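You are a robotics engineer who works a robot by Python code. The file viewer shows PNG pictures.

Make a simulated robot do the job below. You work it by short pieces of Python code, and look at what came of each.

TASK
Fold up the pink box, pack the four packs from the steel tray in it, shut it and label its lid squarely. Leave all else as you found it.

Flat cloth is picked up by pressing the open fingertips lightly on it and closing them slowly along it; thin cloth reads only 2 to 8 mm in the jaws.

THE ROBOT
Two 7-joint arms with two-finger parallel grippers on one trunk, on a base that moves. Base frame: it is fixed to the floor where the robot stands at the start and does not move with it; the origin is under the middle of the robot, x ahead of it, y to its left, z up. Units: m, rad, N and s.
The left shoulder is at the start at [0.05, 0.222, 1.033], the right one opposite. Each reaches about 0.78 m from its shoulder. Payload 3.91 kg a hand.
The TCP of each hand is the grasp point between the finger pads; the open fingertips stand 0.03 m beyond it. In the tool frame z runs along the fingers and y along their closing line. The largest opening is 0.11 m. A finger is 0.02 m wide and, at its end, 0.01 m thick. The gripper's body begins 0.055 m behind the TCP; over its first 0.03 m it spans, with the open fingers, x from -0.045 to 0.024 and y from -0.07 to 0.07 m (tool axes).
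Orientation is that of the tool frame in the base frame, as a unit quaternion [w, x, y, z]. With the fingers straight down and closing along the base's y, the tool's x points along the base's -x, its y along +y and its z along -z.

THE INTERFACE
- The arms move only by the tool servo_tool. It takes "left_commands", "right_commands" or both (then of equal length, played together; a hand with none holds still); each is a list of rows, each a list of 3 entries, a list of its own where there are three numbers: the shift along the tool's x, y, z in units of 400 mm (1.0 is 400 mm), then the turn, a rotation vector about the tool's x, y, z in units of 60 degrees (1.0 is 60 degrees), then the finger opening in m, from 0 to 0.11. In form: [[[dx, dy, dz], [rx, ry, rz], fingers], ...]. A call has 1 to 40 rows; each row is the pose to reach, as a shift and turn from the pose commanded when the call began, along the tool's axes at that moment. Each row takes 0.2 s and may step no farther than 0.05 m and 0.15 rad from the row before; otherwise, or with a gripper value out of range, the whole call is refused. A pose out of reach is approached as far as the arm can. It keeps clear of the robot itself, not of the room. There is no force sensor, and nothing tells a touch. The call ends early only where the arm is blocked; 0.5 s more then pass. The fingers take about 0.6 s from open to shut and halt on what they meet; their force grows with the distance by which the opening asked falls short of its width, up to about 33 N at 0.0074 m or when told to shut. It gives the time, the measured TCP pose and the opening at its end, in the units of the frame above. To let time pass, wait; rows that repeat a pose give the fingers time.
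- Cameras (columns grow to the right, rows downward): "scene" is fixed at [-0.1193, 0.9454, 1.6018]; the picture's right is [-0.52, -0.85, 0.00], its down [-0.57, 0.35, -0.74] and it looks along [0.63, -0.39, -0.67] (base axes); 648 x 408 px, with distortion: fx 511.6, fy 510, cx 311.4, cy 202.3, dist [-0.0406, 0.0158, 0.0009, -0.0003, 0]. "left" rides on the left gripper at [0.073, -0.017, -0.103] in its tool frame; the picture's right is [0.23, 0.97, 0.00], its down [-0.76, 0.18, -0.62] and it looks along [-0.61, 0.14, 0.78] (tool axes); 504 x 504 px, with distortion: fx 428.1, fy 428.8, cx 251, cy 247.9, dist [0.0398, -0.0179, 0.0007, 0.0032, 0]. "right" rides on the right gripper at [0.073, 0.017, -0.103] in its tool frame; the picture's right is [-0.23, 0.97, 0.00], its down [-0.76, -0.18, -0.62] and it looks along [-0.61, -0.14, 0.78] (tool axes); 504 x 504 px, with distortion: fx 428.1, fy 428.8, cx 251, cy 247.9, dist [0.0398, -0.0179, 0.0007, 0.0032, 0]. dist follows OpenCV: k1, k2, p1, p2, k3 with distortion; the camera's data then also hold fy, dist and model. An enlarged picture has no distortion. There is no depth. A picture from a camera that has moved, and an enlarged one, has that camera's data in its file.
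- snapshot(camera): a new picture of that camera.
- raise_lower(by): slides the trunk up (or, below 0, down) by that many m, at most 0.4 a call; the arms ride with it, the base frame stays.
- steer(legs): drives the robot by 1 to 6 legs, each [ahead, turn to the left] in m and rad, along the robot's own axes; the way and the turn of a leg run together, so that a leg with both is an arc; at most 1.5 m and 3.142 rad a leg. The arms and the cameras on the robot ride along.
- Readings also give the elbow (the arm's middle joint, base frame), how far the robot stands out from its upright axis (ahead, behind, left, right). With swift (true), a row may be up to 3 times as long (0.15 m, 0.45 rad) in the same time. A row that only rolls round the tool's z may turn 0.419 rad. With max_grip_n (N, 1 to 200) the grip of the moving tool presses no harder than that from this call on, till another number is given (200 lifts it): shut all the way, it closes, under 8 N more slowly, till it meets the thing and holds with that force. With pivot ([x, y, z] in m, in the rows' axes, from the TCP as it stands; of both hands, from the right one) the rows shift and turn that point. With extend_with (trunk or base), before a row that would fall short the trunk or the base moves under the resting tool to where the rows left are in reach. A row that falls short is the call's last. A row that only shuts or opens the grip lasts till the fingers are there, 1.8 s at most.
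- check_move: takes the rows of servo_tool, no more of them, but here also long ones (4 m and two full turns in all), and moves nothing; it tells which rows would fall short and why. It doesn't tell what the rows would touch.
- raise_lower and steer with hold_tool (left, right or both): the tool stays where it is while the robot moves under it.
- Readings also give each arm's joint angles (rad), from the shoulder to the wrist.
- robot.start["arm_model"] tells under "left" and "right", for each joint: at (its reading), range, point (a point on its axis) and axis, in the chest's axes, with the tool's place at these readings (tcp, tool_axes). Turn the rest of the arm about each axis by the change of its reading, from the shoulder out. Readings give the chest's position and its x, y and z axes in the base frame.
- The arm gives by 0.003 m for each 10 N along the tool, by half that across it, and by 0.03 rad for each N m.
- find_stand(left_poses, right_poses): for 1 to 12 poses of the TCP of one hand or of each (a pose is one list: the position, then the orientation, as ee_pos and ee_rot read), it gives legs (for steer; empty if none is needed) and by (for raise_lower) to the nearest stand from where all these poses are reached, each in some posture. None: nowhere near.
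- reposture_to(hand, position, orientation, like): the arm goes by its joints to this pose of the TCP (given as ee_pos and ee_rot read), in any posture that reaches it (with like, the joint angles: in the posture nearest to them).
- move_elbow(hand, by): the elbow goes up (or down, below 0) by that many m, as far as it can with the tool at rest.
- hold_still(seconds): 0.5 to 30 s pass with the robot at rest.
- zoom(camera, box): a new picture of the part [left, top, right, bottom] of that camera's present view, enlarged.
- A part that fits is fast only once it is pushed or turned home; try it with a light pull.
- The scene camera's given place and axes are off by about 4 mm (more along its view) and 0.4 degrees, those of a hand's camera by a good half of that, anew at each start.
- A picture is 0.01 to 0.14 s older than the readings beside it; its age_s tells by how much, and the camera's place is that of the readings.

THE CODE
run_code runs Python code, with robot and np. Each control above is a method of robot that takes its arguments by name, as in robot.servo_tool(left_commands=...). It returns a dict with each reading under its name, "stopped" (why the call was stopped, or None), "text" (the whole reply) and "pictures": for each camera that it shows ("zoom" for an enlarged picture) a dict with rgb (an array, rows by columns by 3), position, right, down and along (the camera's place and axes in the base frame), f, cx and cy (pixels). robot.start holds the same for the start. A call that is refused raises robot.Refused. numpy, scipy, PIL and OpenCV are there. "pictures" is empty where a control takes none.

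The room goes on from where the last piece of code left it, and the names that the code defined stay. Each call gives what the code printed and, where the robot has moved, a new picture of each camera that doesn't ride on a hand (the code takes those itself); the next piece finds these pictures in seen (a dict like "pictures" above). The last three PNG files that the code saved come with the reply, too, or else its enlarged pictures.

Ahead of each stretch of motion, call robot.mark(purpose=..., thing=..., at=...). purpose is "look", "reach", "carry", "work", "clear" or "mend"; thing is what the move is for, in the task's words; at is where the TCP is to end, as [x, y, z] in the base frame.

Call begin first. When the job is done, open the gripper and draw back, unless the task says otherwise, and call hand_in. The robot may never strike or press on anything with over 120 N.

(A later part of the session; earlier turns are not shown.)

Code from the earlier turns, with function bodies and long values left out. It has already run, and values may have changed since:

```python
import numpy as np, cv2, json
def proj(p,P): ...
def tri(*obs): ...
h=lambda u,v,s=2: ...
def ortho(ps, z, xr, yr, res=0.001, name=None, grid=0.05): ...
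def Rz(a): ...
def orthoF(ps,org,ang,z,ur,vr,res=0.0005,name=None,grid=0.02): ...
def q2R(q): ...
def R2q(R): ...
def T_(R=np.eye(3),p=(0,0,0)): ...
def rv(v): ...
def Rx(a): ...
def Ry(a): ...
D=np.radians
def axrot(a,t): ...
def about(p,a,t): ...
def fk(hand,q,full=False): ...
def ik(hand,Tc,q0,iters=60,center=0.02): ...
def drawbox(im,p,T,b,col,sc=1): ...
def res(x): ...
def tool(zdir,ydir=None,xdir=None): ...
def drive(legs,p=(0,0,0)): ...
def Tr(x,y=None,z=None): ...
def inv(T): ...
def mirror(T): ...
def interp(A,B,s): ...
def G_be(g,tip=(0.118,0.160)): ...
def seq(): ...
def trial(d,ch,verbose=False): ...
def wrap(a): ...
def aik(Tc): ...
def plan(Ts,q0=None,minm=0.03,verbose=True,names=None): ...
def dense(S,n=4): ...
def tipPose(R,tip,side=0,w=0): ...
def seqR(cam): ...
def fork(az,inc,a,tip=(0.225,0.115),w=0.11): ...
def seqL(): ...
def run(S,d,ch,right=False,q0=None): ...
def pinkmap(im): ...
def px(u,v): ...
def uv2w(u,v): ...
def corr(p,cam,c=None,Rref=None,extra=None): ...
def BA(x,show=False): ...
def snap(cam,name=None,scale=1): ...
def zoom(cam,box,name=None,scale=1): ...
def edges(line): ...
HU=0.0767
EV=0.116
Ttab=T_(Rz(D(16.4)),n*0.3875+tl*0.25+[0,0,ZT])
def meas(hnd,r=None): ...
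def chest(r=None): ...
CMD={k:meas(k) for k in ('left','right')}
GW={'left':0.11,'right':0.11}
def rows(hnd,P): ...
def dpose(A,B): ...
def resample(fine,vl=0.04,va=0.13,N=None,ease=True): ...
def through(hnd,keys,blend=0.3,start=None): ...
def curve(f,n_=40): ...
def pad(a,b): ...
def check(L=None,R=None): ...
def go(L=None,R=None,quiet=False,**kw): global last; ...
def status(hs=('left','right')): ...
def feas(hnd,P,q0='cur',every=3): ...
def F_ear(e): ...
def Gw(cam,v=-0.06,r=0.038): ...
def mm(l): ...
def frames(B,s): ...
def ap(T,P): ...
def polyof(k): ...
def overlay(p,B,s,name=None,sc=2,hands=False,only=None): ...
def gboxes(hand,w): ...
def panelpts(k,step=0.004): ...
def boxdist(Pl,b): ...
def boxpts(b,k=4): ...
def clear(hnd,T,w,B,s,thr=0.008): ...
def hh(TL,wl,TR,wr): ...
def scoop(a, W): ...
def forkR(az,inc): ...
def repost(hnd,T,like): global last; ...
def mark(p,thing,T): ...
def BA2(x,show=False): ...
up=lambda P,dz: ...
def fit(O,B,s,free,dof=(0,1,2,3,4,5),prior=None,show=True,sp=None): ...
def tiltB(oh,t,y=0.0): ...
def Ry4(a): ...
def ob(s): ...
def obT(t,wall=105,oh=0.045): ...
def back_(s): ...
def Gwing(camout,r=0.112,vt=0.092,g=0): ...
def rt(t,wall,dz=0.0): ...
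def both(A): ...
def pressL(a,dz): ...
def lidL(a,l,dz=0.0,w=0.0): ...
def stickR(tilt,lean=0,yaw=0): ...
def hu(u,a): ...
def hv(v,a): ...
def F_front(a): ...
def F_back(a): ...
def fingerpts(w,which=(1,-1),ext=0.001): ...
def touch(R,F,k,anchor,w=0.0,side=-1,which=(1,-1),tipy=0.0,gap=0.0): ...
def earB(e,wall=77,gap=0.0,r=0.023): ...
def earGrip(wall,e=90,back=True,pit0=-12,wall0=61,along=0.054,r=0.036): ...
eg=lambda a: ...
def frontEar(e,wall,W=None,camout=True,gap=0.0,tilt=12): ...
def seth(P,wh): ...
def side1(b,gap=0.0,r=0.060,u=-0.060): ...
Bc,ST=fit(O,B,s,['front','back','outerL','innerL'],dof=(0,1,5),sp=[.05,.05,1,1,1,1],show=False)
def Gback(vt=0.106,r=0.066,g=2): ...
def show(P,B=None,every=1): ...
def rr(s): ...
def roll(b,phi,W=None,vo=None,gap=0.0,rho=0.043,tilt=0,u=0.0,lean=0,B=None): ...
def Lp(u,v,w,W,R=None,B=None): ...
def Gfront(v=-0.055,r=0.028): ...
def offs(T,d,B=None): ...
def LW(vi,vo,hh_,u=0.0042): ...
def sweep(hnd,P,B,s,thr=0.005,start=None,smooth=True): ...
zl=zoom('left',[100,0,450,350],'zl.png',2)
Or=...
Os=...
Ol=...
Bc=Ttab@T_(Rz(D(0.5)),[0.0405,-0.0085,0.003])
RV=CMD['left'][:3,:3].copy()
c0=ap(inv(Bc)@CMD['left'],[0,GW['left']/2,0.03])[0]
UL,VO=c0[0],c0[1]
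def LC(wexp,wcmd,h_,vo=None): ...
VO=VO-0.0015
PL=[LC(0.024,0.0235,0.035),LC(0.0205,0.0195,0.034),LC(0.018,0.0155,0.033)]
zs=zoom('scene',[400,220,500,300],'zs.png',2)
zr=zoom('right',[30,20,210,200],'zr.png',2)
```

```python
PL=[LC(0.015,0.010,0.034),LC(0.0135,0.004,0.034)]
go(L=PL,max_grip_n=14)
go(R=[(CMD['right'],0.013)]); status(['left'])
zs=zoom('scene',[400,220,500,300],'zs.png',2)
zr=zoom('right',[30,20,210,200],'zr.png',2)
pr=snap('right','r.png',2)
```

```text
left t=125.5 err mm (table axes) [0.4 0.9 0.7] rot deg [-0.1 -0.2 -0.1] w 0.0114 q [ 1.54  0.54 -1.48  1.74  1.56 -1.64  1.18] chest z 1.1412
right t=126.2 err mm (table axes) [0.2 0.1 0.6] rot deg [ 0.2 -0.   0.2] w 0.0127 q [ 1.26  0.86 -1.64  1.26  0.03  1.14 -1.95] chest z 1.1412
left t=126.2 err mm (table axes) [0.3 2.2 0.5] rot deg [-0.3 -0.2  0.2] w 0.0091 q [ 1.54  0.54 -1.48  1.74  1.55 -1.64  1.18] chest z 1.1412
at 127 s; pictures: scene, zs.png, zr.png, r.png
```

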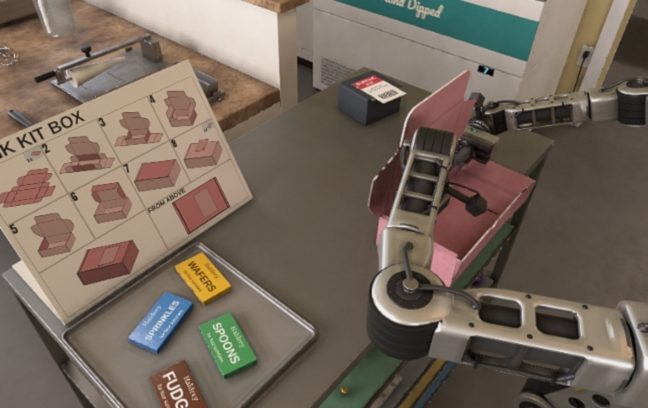

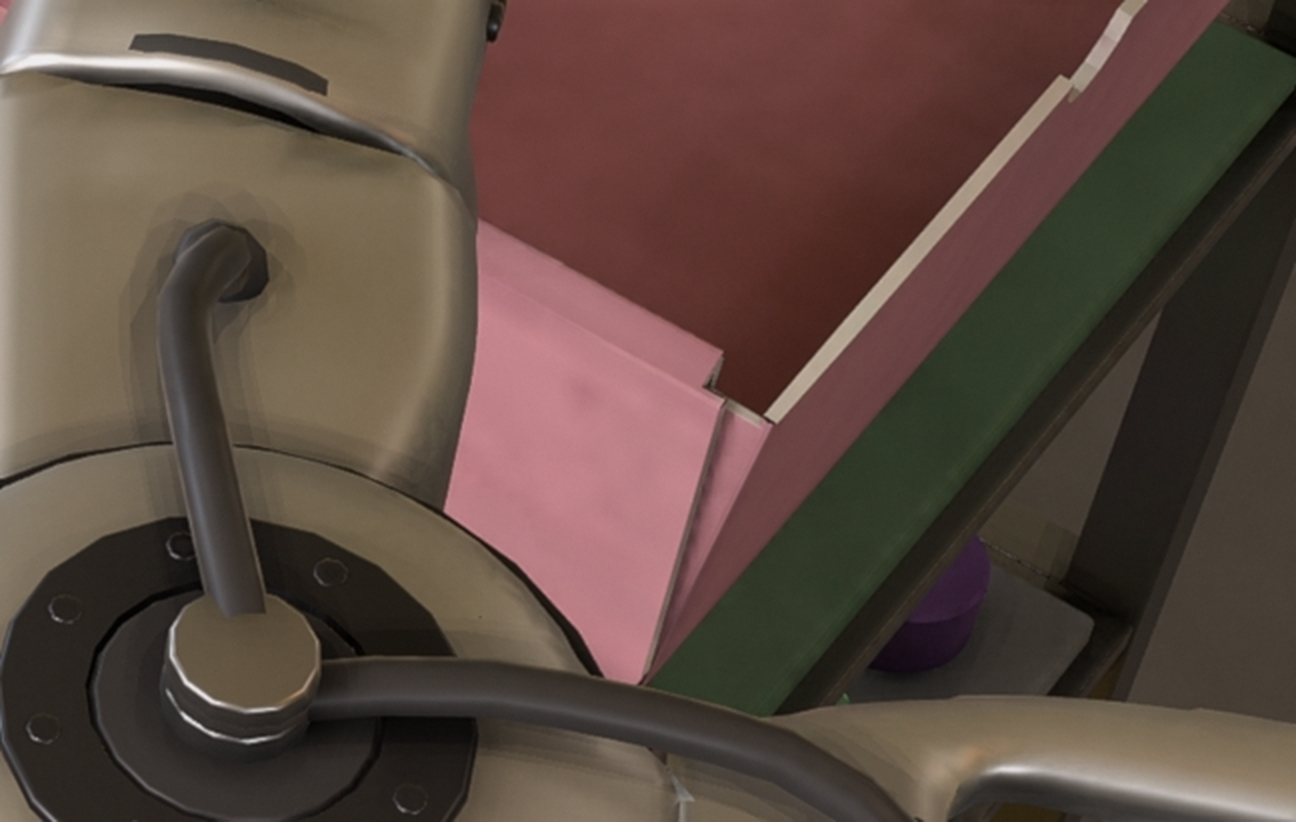

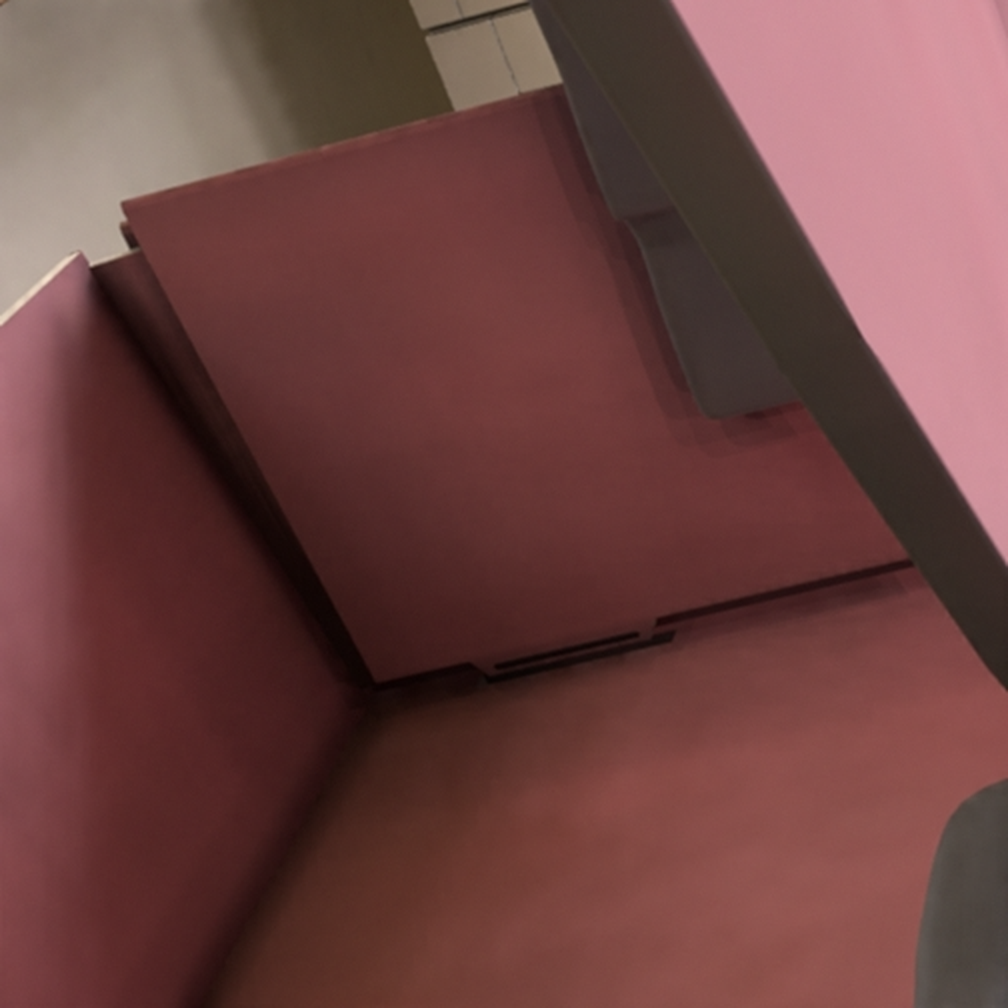

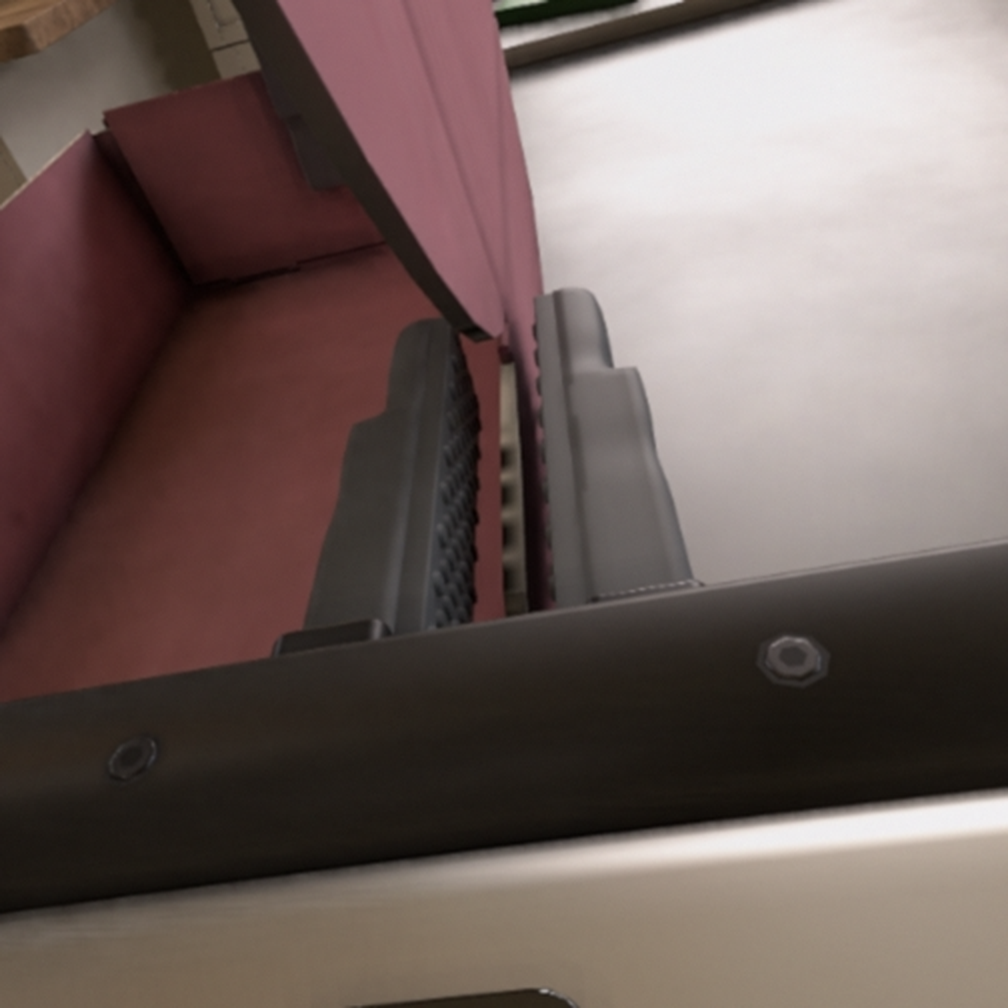

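```python
ST.update(front=83.0,outerL=91.5,rimL=45.0,innerL=132.0,back=89.5,lid=4.5)
zs=zoom('scene',[330,50,570,310],'zs4.png',2); overlay(zs,Bc,ST,'zs4.png',2,only=['floor','front','back','lid','tuck','wingL','wingR','outerR','innerR','ebR','efR'])
overlay(pr,Bc,ST,'r.png',2,only=['floor','front','back','lid','wingR','innerL','ebR'])
def sideEar(e,W=None,ub=None,gap=0.0,r=0.0555,d=0.048,pitch=3,yaw=0):
    F=frames(Bc,dict(ST,ebR=e))['ebR']; R=Bc[:3,:3]@Rz(D(yaw))@tool([0,np.cos(D(pitch)),-np.sin(D(pitch))],xdir=[0,0,1])
    T=touch(R,F,'ebR',(HU+r,EV+d),w=0.0,which=(-1,),tipy=-0.005,gap=gap)
    if W is None: W=ub-ap(inv(Bc)@T,[0,0,0.03])[0][0]
    return (T@Tr(0,W/2,0),float(W))
for e,W,ub in [(0,.04,None),(20,.04,None),(45,.048,None),(70,.056,None),(90,.058,None),(110,None,.084),(130,None,.081),(150,None,.0795),(168,None,.0785)]:
    T,w=sideEar(e,W,ub); print(e,(ap(inv(Bc)@T,[0,-w/2,0.03])[0]*1000).round(0),'W %.3f'%w,clear('right',T,w,Bc,dict(ST,ebR=e),0.012))
```

```text
0 [  89. -164.   54.] W 0.040 ['tip-1/ebR 0', 'fing-1/ebR -1']
20 [  71. -163.   54.] W 0.040 ['tip-1/ebR -0', 'fing-1/ebR 4']
45 [  52. -153.   54.] W 0.048 ['tip-1/ebR -0']
70 [  38. -136.   54.] W 0.056 ['tip-1/ebR 0']
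90 [  34. -119.   54.] W 0.058 ['tip-1/ebR 1']
110 [  36. -104.   54.] W 0.048 ['tip+1/back 5', 'tip+1/lid 9', 'tip+1/wingR 11', 'tip+1/ebR 5', 'tip-1/ebR 1']
130 [ 42. -90.  54.] W 0.039 ['tip+1/back 2', 'fing+1/back 2', 'tip+1/lid 7', 'fing+1/lid 8', 'tip+1/wingR 9', 'fing+1/wingR 9', 'tip+1/ebR 2', 'fing+1/ebR 2', 'tip-1/ebR 1']
150 [ 53. -78.  54.] W 0.027 ['tip+1/back 1', 'fing+1/back 1', 'tip+1/lid 6', 'fing+1/lid 5', 'tip+1/wingR 10', 'fing+1/wingR 7', 'tip+1/ebR 7', 'fing+1/ebR 1', 'tip-1/ebR 1']
168 [ 66. -70.  54.] W 0.013 ['tip+1/back -0', 'fing+1/back -0', 'tip-1/back 10', 'fing-1/back 10', 'tip+1/lid 6', 'fing+1/lid 4', 'fing-1/lid 11', 'fing+1/wingR 6', 'tip+1/ebR 4', 'fing+1/ebR -0', 'tip-1/ebR 0', 'fing-1/ebR 5']
at 127 s; pictures: zs4.png, r.png
```

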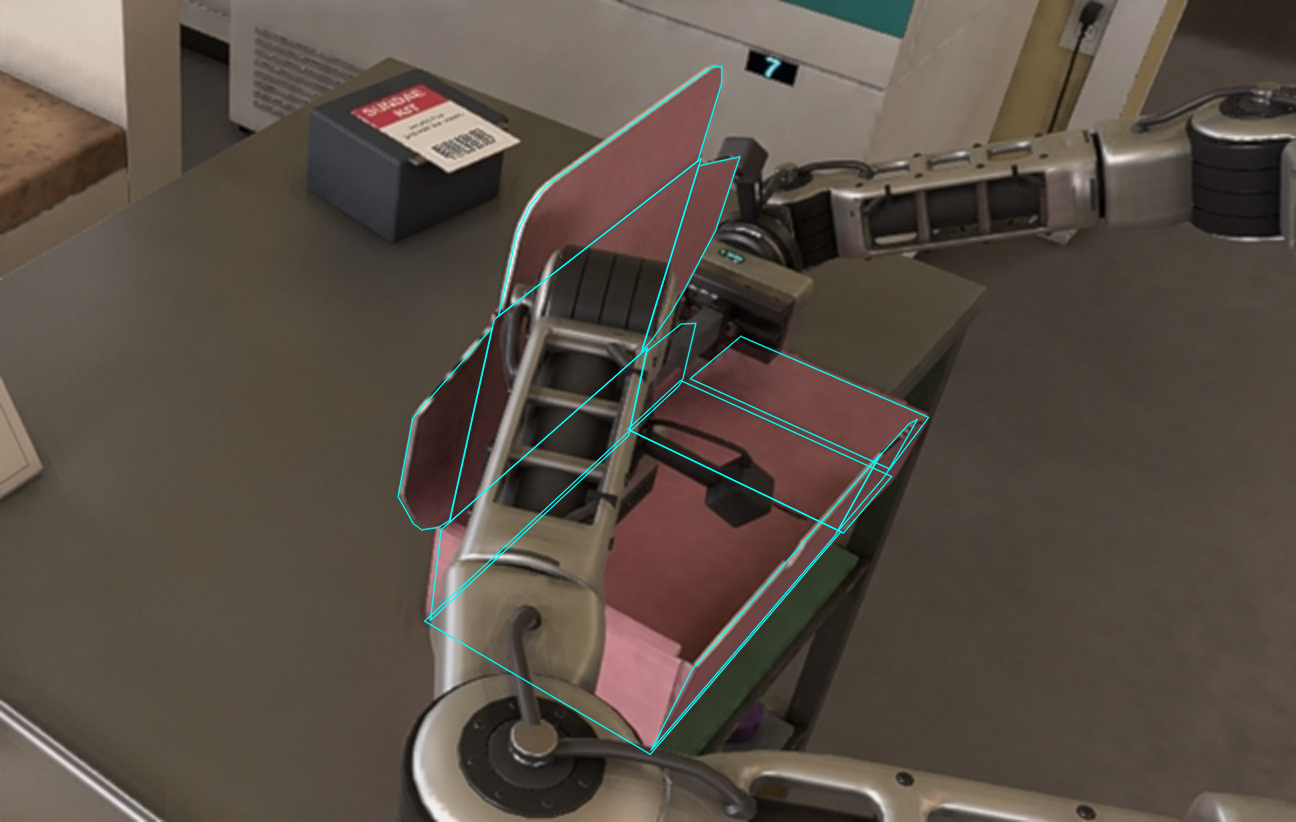

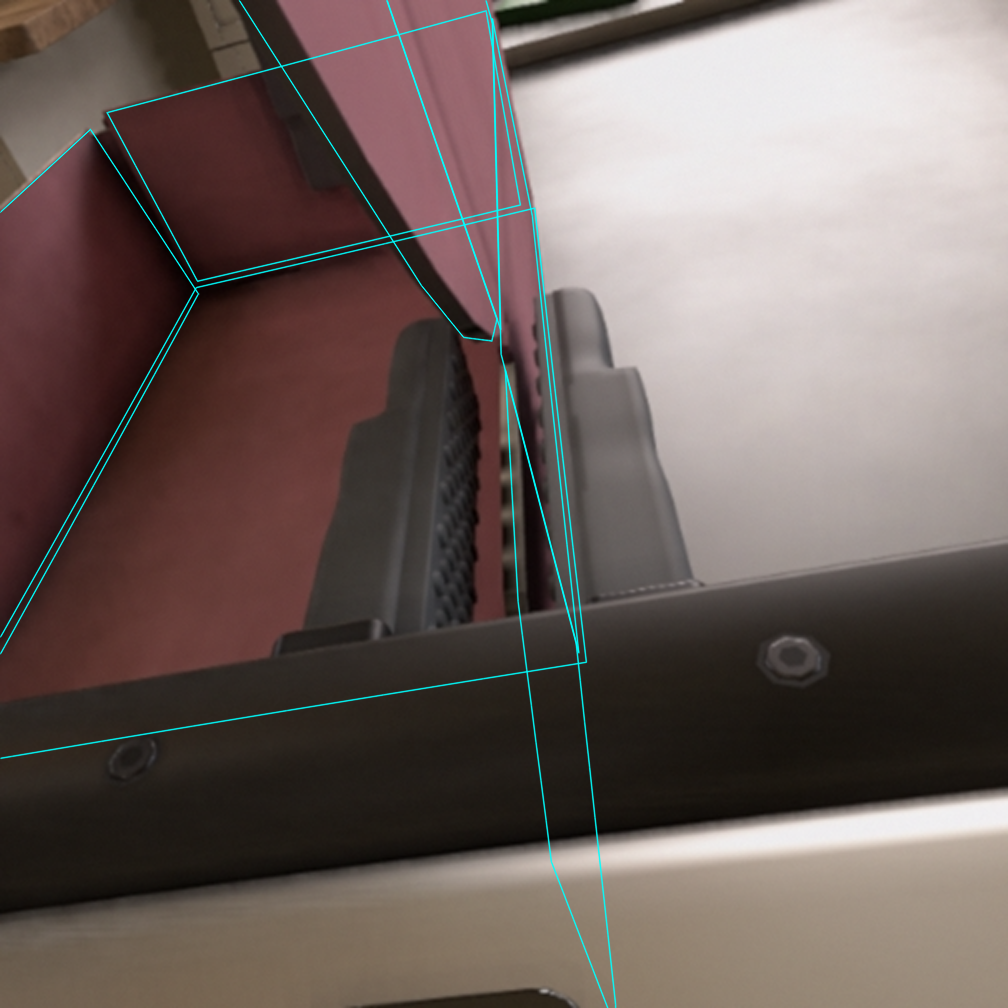

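```python
Bc=Ttab@T_(Rz(D(0.15)),[0.040,-0.0085,0.003])
cur=CMD['right']
a0=sideEar(0,0.036,gap=0.005)
def tipof(T,B=None): return ap(inv(Bc if B is None else B)@T,[0,0,0.03])[0]
def attip(T,p): return offs(T,np.array(p)-tipof(T))
t0=tipof(a0[0]); tc=tipof(cur); print(t0,tc)
keys=[(attip(cur,[tc[0],-0.150,0.067]),0.024),(attip(interp(cur,a0[0],0.5),[tc[0]+0.001,-0.200,0.066]),0.028),(attip(a0[0],[t0[0]+0.002,-0.200,0.059]),0.034),a0]
keys+=[sideEar(*x) for x in [(20,.04,None),(45,.048,None),(70,.056,None),(90,.058,None),(110,None,.084),(130,None,.081),(150,None,.0795),(165,None,.0785)]]
fine=through('right',keys,blend=0.4)
n1=[i for i,(T,w) in enumerate(fine)][:1+9*4]
PR=resample(fine[:1+9*3+4],vl=0.035,ease=False)+resample(fine[9*3+4:],vl=0.016,ease=False)
Tend=sideEar(168,None,.0785)[0]
PR+=[(Tend,0.006)]
show(PR)
print(sweep('right',PR[:5],Bc,ST,0.006))
PL=[(offs(CMD['left'],[0,0,-0.0015]),0.0)]
check(PL,PR)
```

```text
[ 0.1118 -0.164   0.0539] [ 0.0752 -0.1034  0.0645]
0 [  75. -134.   66.] z [ 0.    1.   -0.03] x [0.   0.03 1.  ] w 0.020
1 [  76. -165.   67.] z [ 0.    1.   -0.04] x [0.   0.04 1.  ] w 0.025
2 [  80. -195.   65.] z [ 0.    1.   -0.04] x [0.   0.04 1.  ] w 0.028
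3 [ 108. -198.   60.] z [ 0.    1.   -0.05] x [0.   0.05 1.  ] w 0.033
4 [ 111. -170.   55.] z [-0.    1.   -0.05] x [0.   0.05 1.  ] w 0.036
5 [  98. -163.   54.] z [-0.    1.   -0.05] x [0.   0.05 1.  ] w 0.039
6 [  83. -158.   54.] z [-0.    1.   -0.05] x [0.   0.05 1.  ] w 0.044
7 [  72. -147.   54.] z [-0.    1.   -0.05] x [0.   0.05 1.  ] w 0.051
8 [  66. -132.   54.] z [-0.    1.   -0.05] x [0.   0.05 1.  ] w 0.056
9 [  63. -116.   54.] z [-0.    1.   -0.05] x [0.   0.05 1.  ] w 0.056
10 [  60. -101.   54.] z [-0.    1.   -0.05] x [0.   0.05 1.  ] w 0.046
11 [ 63. -85.  54.] z [-0.    1.   -0.05] x [0.   0.05 1.  ] w 0.035
12 [ 71. -71.  54.] z [-0.    1.   -0.05] x [0.   0.05 1.  ] w 0.015
13 [ 72. -70.  54.] z [-0.    1.   -0.05] x [0.   0.05 1.  ] w 0.006
{'tip+1/back': (5.0, 0), 'tip+1/wingR': (5.0, 0), 'tip+1/ebR': (5.0, 0), 'fing+1/ebR': (5.0, 0), 'tip-1/ebR': (1.0, 3), 'fing-1/ebR': (5.0, 4)}
every row is in reach
at 127 s; pictures: scene
```

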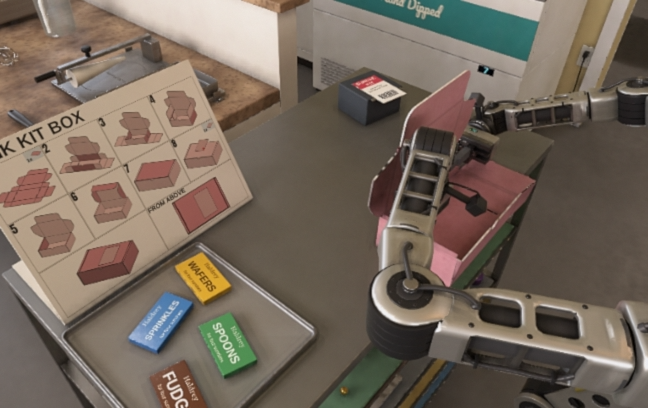

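```python
def lagW(P,w0,f=0.7):
    W=[w0]+[w for T,w in P]
    return [(T,W[i]*f+W[i+1]*(1-f)) for i,(T,w) in enumerate(P)]
a0=sideEar(0,0.036,gap=0.007); t0=tipof(a0[0])
keys=[(attip(cur,[tc[0],-0.150,0.068]),0.024),(attip(interp(cur,a0[0],0.5),[tc[0]+0.001,-0.206,0.070]),0.026),(attip(a0[0],[t0[0]+0.004,-0.206,0.064]),0.032),a0]
P1=resample(through('right',keys,blend=0.4),vl=0.033,ease=False)
P2=[sideEar(*x) for x in [(14,.04,None),(32,.044,None),(50,.05,None),(68,.056,None),(86,.058,None),(102,None,.087),(116,None,.083),(129,None,.081),(141,None,.080),(152,None,.0795),(161,None,.079),(168,None,.0785)]]
PR=P1+lagW(P2,P1[-1][1])+[(P2[-1][0],0.005)]
print(sweep('right',P1,Bc,ST,0.006))
mark('work','pink box',PR[-1][0])
go(PL,PR,max_grip_n=20)
ST['ebR']=168.0
zs=zoom('scene',[330,50,570,310],'zs4.png',2); overlay(zs,Bc,ST,'zs4.png',2,only=['floor','front','back','lid','tuck','wingL','wingR','outerR','innerR','ebR','efR'])
pr=snap('right','r.png',2); overlay(pr,Bc,ST,'r.png',2,only=['floor','front','back','innerL','ebR'])
```

```text
{'tip+1/back': (5.0, 0), 'tip+1/wingR': (5.0, 0), 'tip+1/ebR': (5.0, 0), 'fing+1/ebR': (5.0, 0), 'tip-1/ebR': (5.0, 4), 'fing-1/ebR': (2.0, 5)}
left t=131.3 err mm (table axes) [1.7 0.3 1.4] rot deg [ 0.1 -0.2 -0.1] w 0.0085 q [ 1.54  0.53 -1.48  1.74  1.55 -1.64  1.18] chest z 1.1412
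right t=131.3 err mm (table axes) [ 1.3 -1.2  2.6] rot deg [-0.  -0.1  0.2] w 0.0086 q [ 1.25  0.82 -1.64  1.31  0.    1.04 -1.95] chest z 1.1412
at 131 s; pictures: scene, zs4.png, r.png
```

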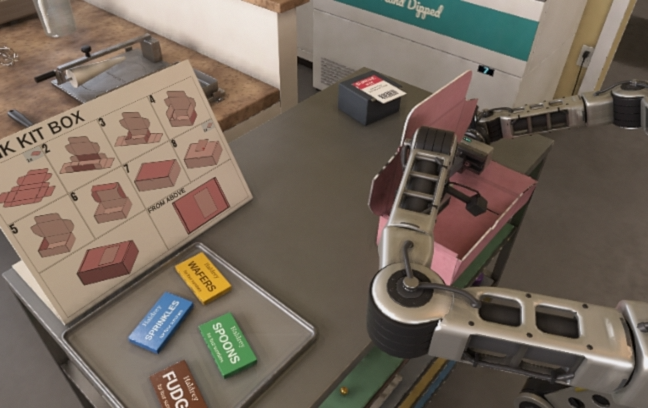

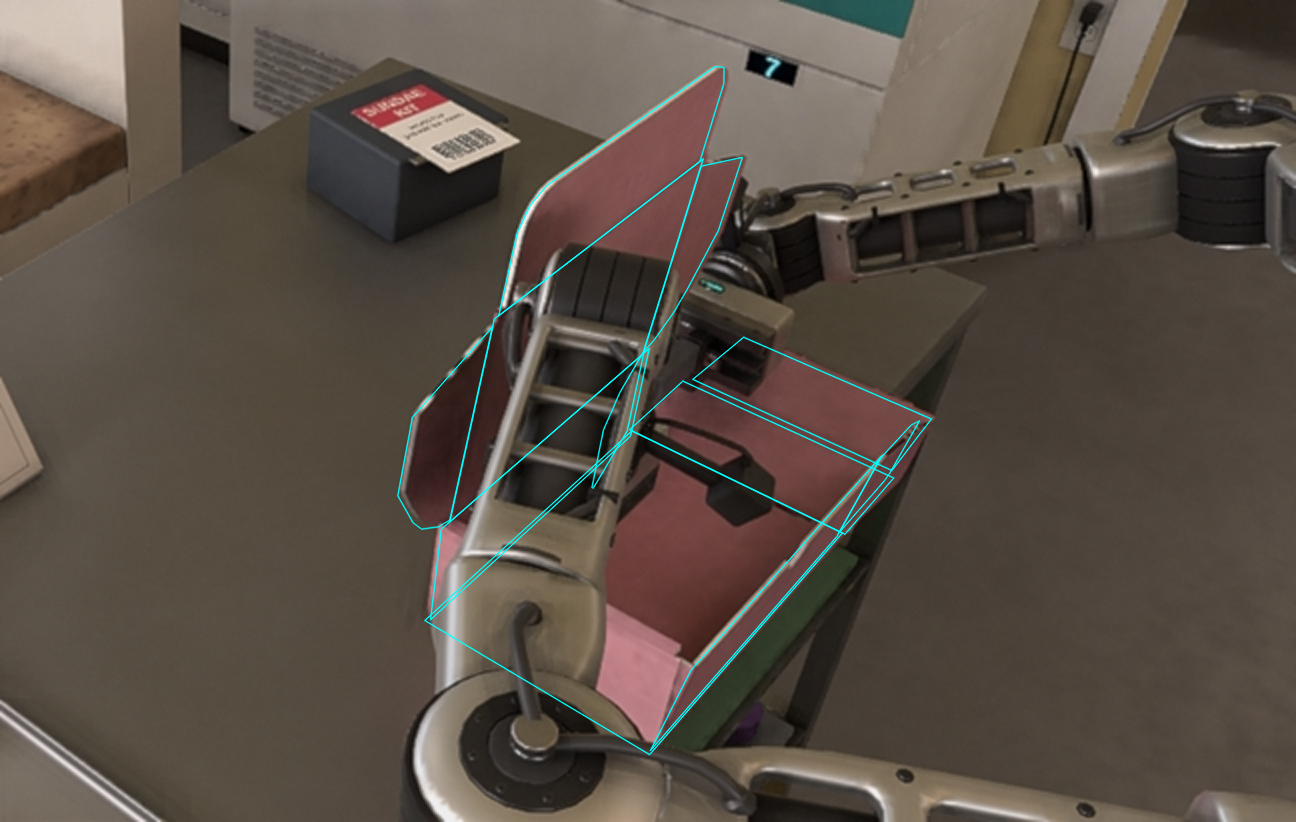

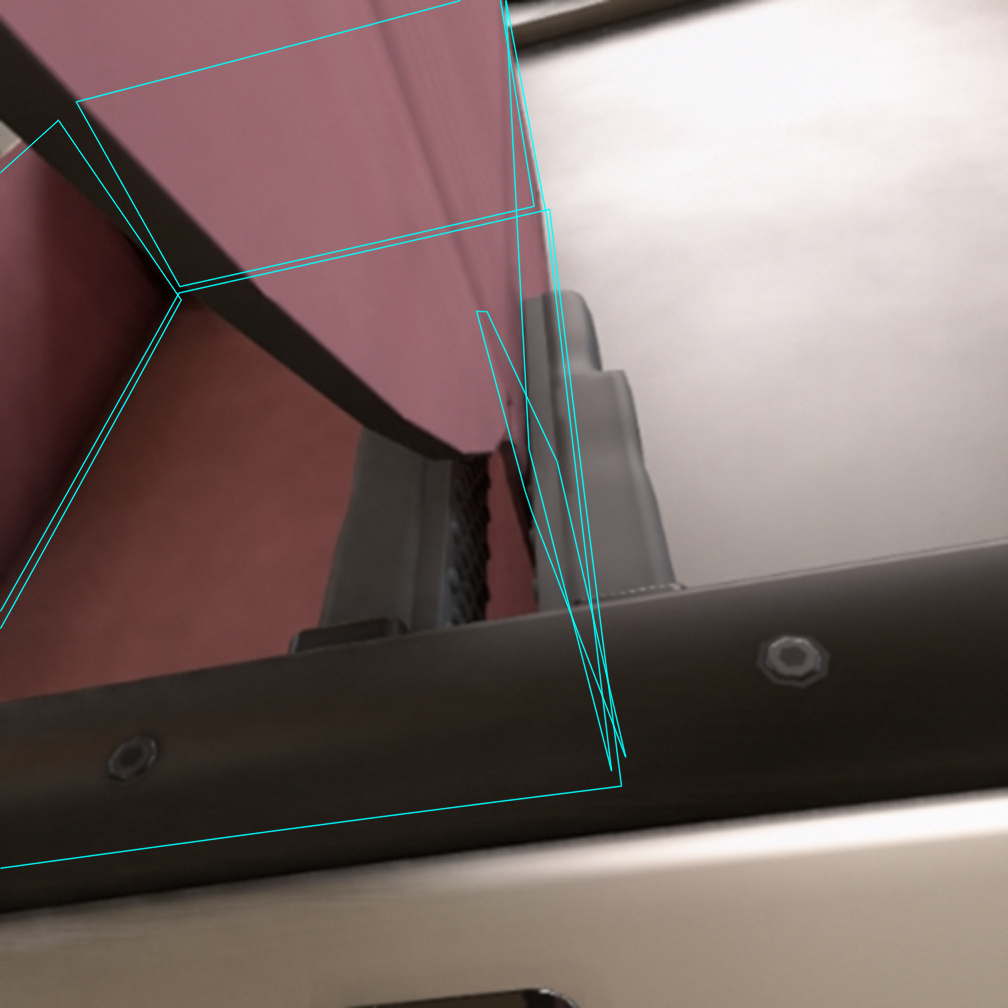

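```python
def mB(T,B=None):
    B=Bc if B is None else B
    return B@mirror(inv(B)@T)
def fE(e,wall,W=None,gap=0.0,tilt=4):
    T,w=frontEar(e,wall,W=W,camout=False,gap=gap,tilt=tilt); return (mB(T),w)
rel=[sideEar(*x) for x in [(160,None,.080),(140,None,.083),(118,None,.088),(96,None,.091),(80,None,.092)]]
ST['ebR']=88.0
a0=fE(0,83,0.025,gap=0.010)
print(tipof(a0[0]),tipof(rel[-1][0]))
k1=(offs(rel[-1][0],[-0.02,-0.03,0.015]),0.05)
over=attip(interp(rel[-1][0],a0[0],0.75),[-0.085,-0.175,0.100])
mid=attip(interp(rel[-1][0],a0[0],0.35),[-0.01,-0.175,0.088])
k3=(attip(interp(rel[-1][0],a0[0],0.95),[tipof(a0[0])[0]-0.006,-0.171,0.085]),0.025)
P0=lagW(rel,0.009,0.6)
P1=resample(through('right',[k1,(mid,0.04),(over,0.03),k3,a0],start=P0[-1],blend=0.4),vl=0.04,va=0.135)
print(sweep('right',P1,Bc,ST,0.008,start=P0[-1]))
show(P1)
P2=[fE(e,83,W) for e,W in [(8,.028),(24,.034),(42,.044),(60,.054),(78,.064),(96,.068),(112,None),(126,None),(139,None),(151,None),(161,None),(168,None)]]
for (T,w),e in zip(P2,[8,24,42,60,78,96,112,126,139,151,161,168]):
    X=inv(Bc)@T; print(e,(ap(X,[[0,w/2,0.03],[0,-w/2,0.03]])*1000).round(0).tolist(),clear('right',T,w,Bc,dict(ST,efR=e),0.004),'%.0f'%(hh(meas('left'),0.01,T,w)*1000))
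check(R=P0+P1+P2)
```

```text
[-0.1238 -0.169   0.0251] [ 0.0638 -0.1278  0.0544]
{}
0 [  54. -142.   62.] z [-0.    1.   -0.05] x [0.   0.05 1.  ] w 0.054
1 [  35. -159.   72.] z [-0.    0.99 -0.15] x [0.   0.15 0.99] w 0.048
2 [  20. -164.   77.] z [-0.    0.96 -0.27] x [0.   0.27 0.96] w 0.046
3 [   7. -169.   82.] z [-0.    0.92 -0.39] x [-0.    0.39  0.92] w 0.043
4 [  -7. -172.   86.] z [-0.    0.86 -0.5 ] x [0.   0.5  0.86] w 0.041
5 [ -22. -174.   89.] z [-0.    0.79 -0.61] x [-0.    0.61  0.79] w 0.038
6 [ -38. -174.   92.] z [-0.    0.71 -0.7 ] x [-0.    0.7   0.71] w 0.036
7 [ -55. -174.   94.] z [-0.    0.62 -0.79] x [0.   0.79 0.62] w 0.034
8 [ -71. -174.   96.] z [-0.    0.51 -0.86] x [0.   0.86 0.51] w 0.032
9 [ -88. -174.   96.] z [-0.    0.4  -0.92] x [0.   0.92 0.4 ] w 0.030
10 [-107. -173.   92.] z [-0.    0.28 -0.96] x [0.   0.96 0.28] w 0.028
11 [-125. -171.   80.] z [-0.    0.16 -0.99] x [-0.    0.99  0.16] w 0.025
12 [-126. -170.   44.] z [-0.    0.09 -1.  ] x [0.   1.   0.09] w 0.025
13 [-124. -169.   25.] z [-0.    0.07 -1.  ] x [-0.    1.    0.07] w 0.025
8 [[-95.0, -171.0, 27.0], [-123.0, -171.0, 27.0]] ['fing+1/efR -0'] 141
24 [[-80.0, -172.0, 29.0], [-114.0, -172.0, 29.0]] ['fing+1/efR -0'] 138
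42 [[-63.0, -167.0, 31.0], [-107.0, -167.0, 31.0]] ['fing+1/efR -1'] 131
60 [[-47.0, -156.0, 33.0], [-101.0, -156.0, 33.0]] ['tip+1/efR 3', 'fing+1/efR -1'] 118
78 [[-36.0, -139.0, 34.0], [-100.0, -139.0, 34.0]] ['tip+1/efR -0', 'fing+1/efR -1'] 100
96 [[-32.0, -122.0, 35.0], [-100.0, -122.0, 35.0]] ['tip+1/efR 0', 'fing+1/efR 1'] 84
112 [[-32.0, -108.0, 35.0], [-87.0, -108.0, 35.0]] ['tip-1/front 1', 'fing-1/front -0', 'tip+1/efR 0', 'fing+1/efR 2', 'tip-1/efR 1', 'fing-1/efR 0'] 69
126 [[-35.0, -95.0, 34.0], [-87.0, -95.0, 34.0]] ['tip-1/front 1', 'fing-1/front -0', 'tip+1/efR 0', 'fing+1/efR 3'] 56
139 [[-42.0, -84.0, 34.0], [-87.0, -84.0, 34.0]] ['tip-1/front 1', 'fing-1/front -0', 'tip+1/efR 1', 'fing+1/efR 3'] 45
151 [[-51.0, -75.0, 33.0], [-87.0, -75.0, 33.0]] ['tip-1/front 2', 'fing-1/front -0', 'tip+1/efR 0', 'fing+1/efR 3'] 38
161 [[-59.0, -69.0, 31.0], [-87.0, -69.0, 31.0]] ['tip-1/front 2', 'fing-1/front -0', 'tip+1/efR 0', 'fing+1/efR 3'] 34
168 [[-66.0, -66.0, 31.0], [-87.0, -66.0, 31.0]] ['tip-1/front 2', 'fing-1/front -0', 'tip+1/efR 0', 'fing+1/efR 4'] 33
every row is in reach
at 131 s; pictures: scene
```

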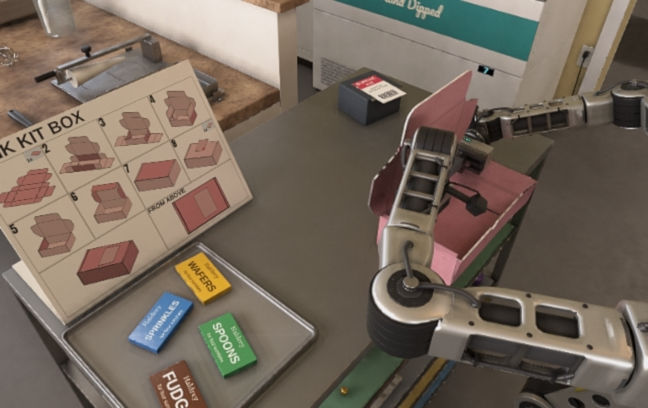

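```python
def fW(e,wall,W=None,gap=0.0,tilt=4):
    T,w=fE(e,90,W,gap,tilt); return (Bc@F_front(D(wall))@inv(F_front(D(90)))@inv(Bc)@T,w)
a0=fW(0,83,0.025,gap=0.010)
over=attip(interp(rel[-1][0],a0[0],0.75),[-0.085,-0.175,0.100])
mid=attip(interp(rel[-1][0],a0[0],0.35),[-0.01,-0.175,0.088])
k3=(attip(interp(rel[-1][0],a0[0],0.95),[tipof(a0[0])[0]-0.014,-0.171,0.085]),0.025)
P1=resample(through('right',[k1,(mid,0.04),(over,0.03),k3,a0],start=P0[-1],blend=0.4),vl=0.04,va=0.135)
sw=sweep('right',P1,Bc,ST,0.008,start=P0[-1]); print(sw)
P2=[fW(e,83,W) for e,W in [(8,.028),(24,.034),(42,.044),(60,.054),(78,.060),(96,.062),(112,None),(126,None),(139,None),(151,None),(161,None),(169,None)]]
P2=[(offs(T,[-0.001*(i==6 or i==7),0,0]),w+0.002*(i==6 or i==7)) for i,(T,w) in enumerate(P2)]
print([round(w,3) for T,w in P2])
Tq=fW(172,83,None)[0]
P2=lagW(P2,0.025)+[(Tq,0.010),(Tq,0.003)]
r=check(R=P0+P1+P2)
if all(v[0]>=3 for v in sw.values()) and 'every row' in r['text']:
    mark('reach','pink box',P1[-1][0]); go(R=P0+P1,quiet=True)
    mark('work','pink box',P2[-1][0]); go(R=P2); status(['left'])
    ST['efR']=171.0
    zs=zoom('scene',[330,50,570,310],'zs4.png',2); overlay(zs,Bc,ST,'zs4.png',2,only=['floor','front','back','lid','tuck','wingL','wingR','outerR','innerR','ebR','efR'])
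    pr=snap('right','r.png',2); overlay(pr,Bc,ST,'r.png',2,only=['floor','front','back','efR','ebR'])
```

```text
{}
[0.028, 0.034, 0.044, 0.054, 0.06, 0.062, 0.052, 0.049, 0.04, 0.032, 0.023, 0.015]
every row is in reach
right t=139.2 err mm (table axes) [ 0.2  1.5 -0.1] rot deg [ 0.3  0.1 -0.3] w 0.0114 q [ 1.88  0.59 -1.87  2.18 -1.55  1.25  0.02] chest z 1.1415
left t=139.2 err mm (table axes) [1.8 0.  1.2] rot deg [ 0.1 -0.1  0. ] w 0.0086 q [ 1.56  0.53 -1.52  1.74  1.57 -1.62  1.18] chest z 1.1415
at 139 s; pictures: scene, zs4.png, r.png
```

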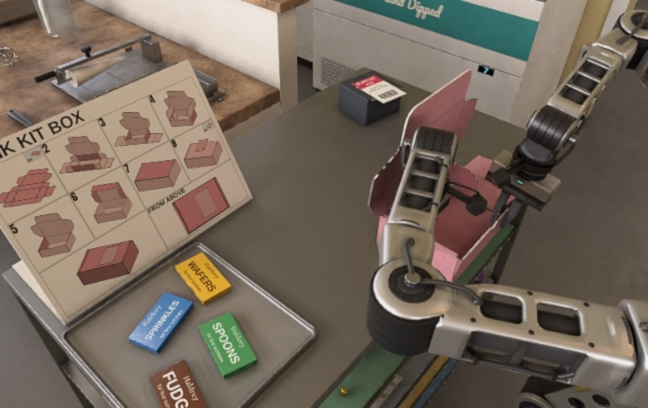

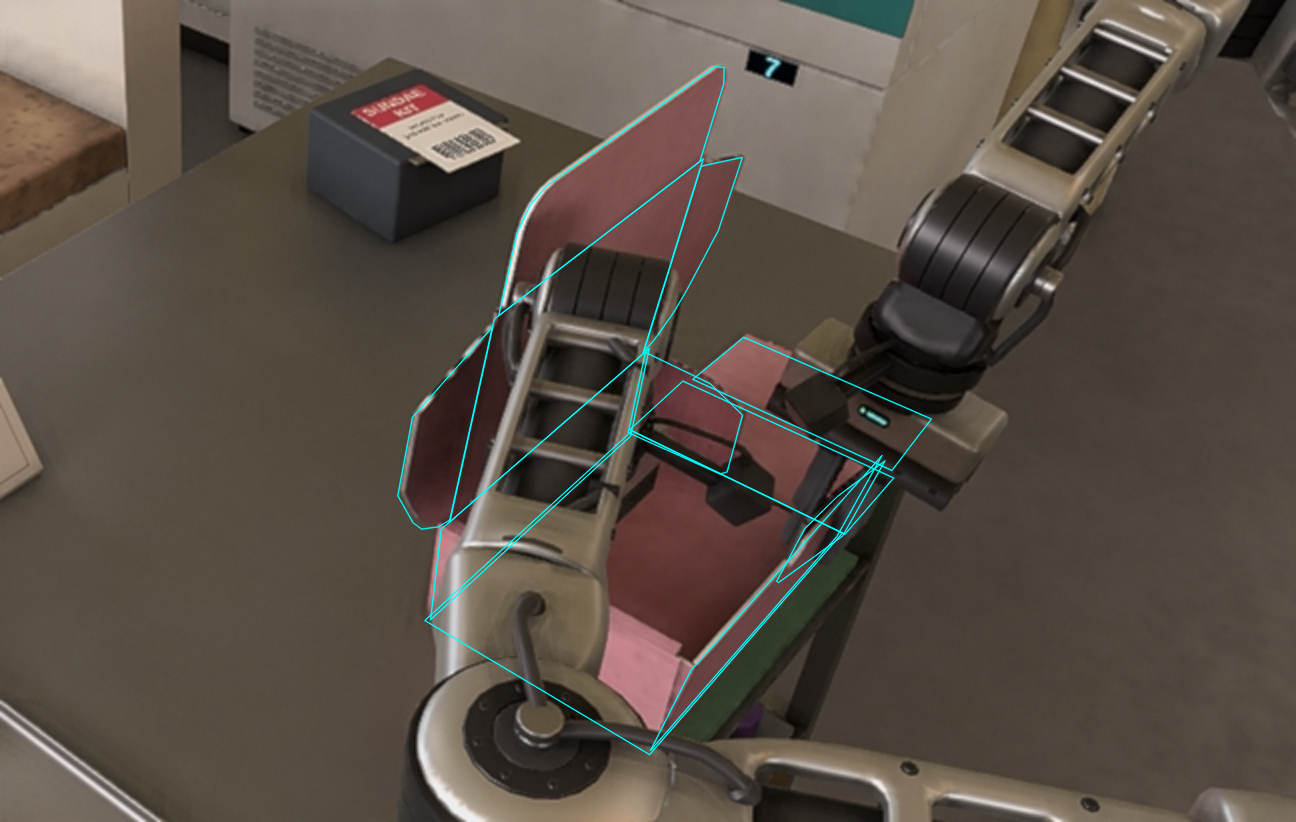

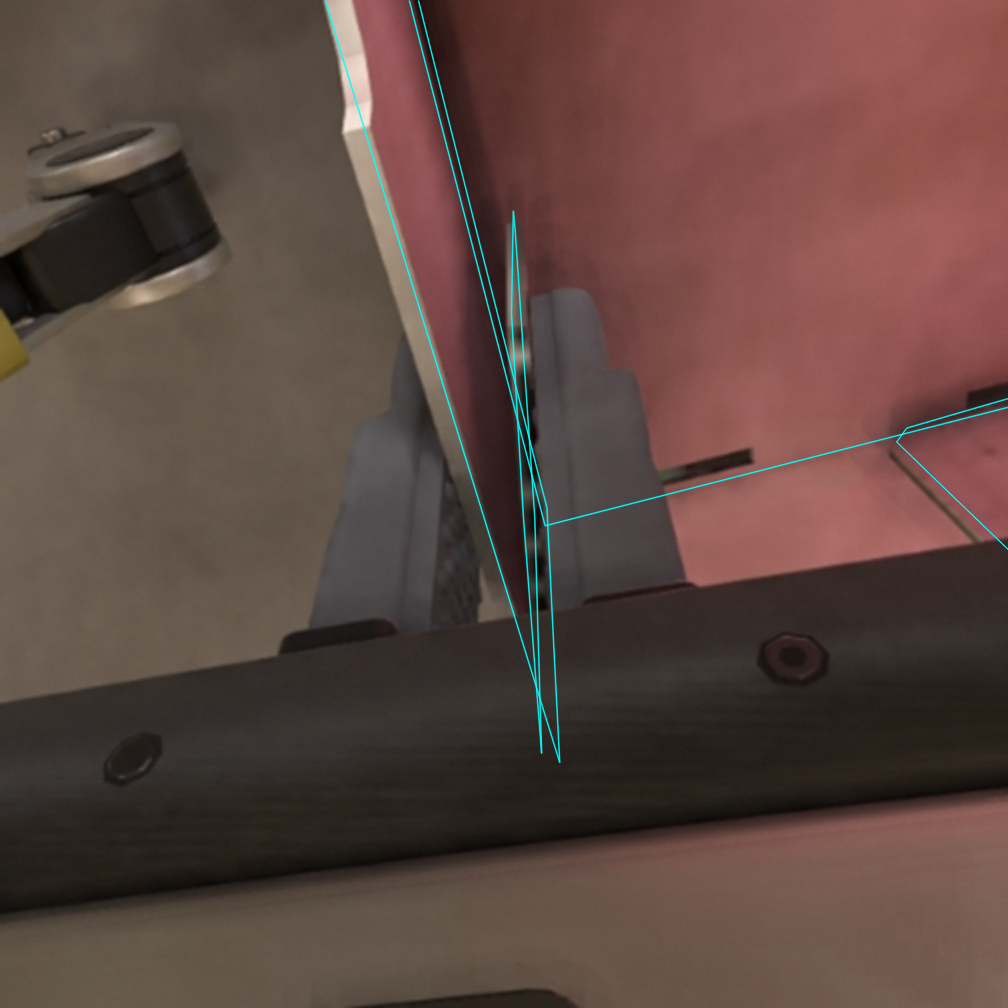

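```python
L0=CMD['left'].copy()
PL=[(offs(L0,[0,-0.002,0.001]),0.0125),(offs(L0,[0,-0.0045,0.0015]),0.018)]
Gq=inv(F_front(D(83)))@inv(Bc)@CMD['right']
PR=[(Bc@F_front(D(a))@Gq,0.0) for a in (83,83.5,85.5,88,90,90.8)]
mark('work','pink box',PR[-1][0])
go(PL,PR,max_grip_n=33)
ST.update(front=90.0)
zs=zoom('scene',[400,220,500,300],'zs.png',2)
z4=zoom('scene',[330,50,570,310],'zs4.png',2); overlay(z4,Bc,ST,'zs4.png',2,only=['floor','front','back','lid','tuck','wingL','wingR','outerR','innerR','ebR','efR'])
pl=snap('left','l.png',2)
```

```text
left t=140.8 err mm (table axes) [ 1.3  0.4 -0.4] rot deg [-0.  -0.1  0.2] w 0.0183 q [ 1.56  0.52 -1.52  1.73  1.57 -1.62  1.19] chest z 1.1415
right t=140.8 err mm (table axes) [-0.4  0.2  1. ] rot deg [ 0.2 -0.1 -0.1] w 0.011 q [ 1.84  0.58 -1.85  2.06 -1.4   1.29 -0.13] chest z 1.1415
at 141 s; pictures: scene, zs.png, zs4.png, l.png
```

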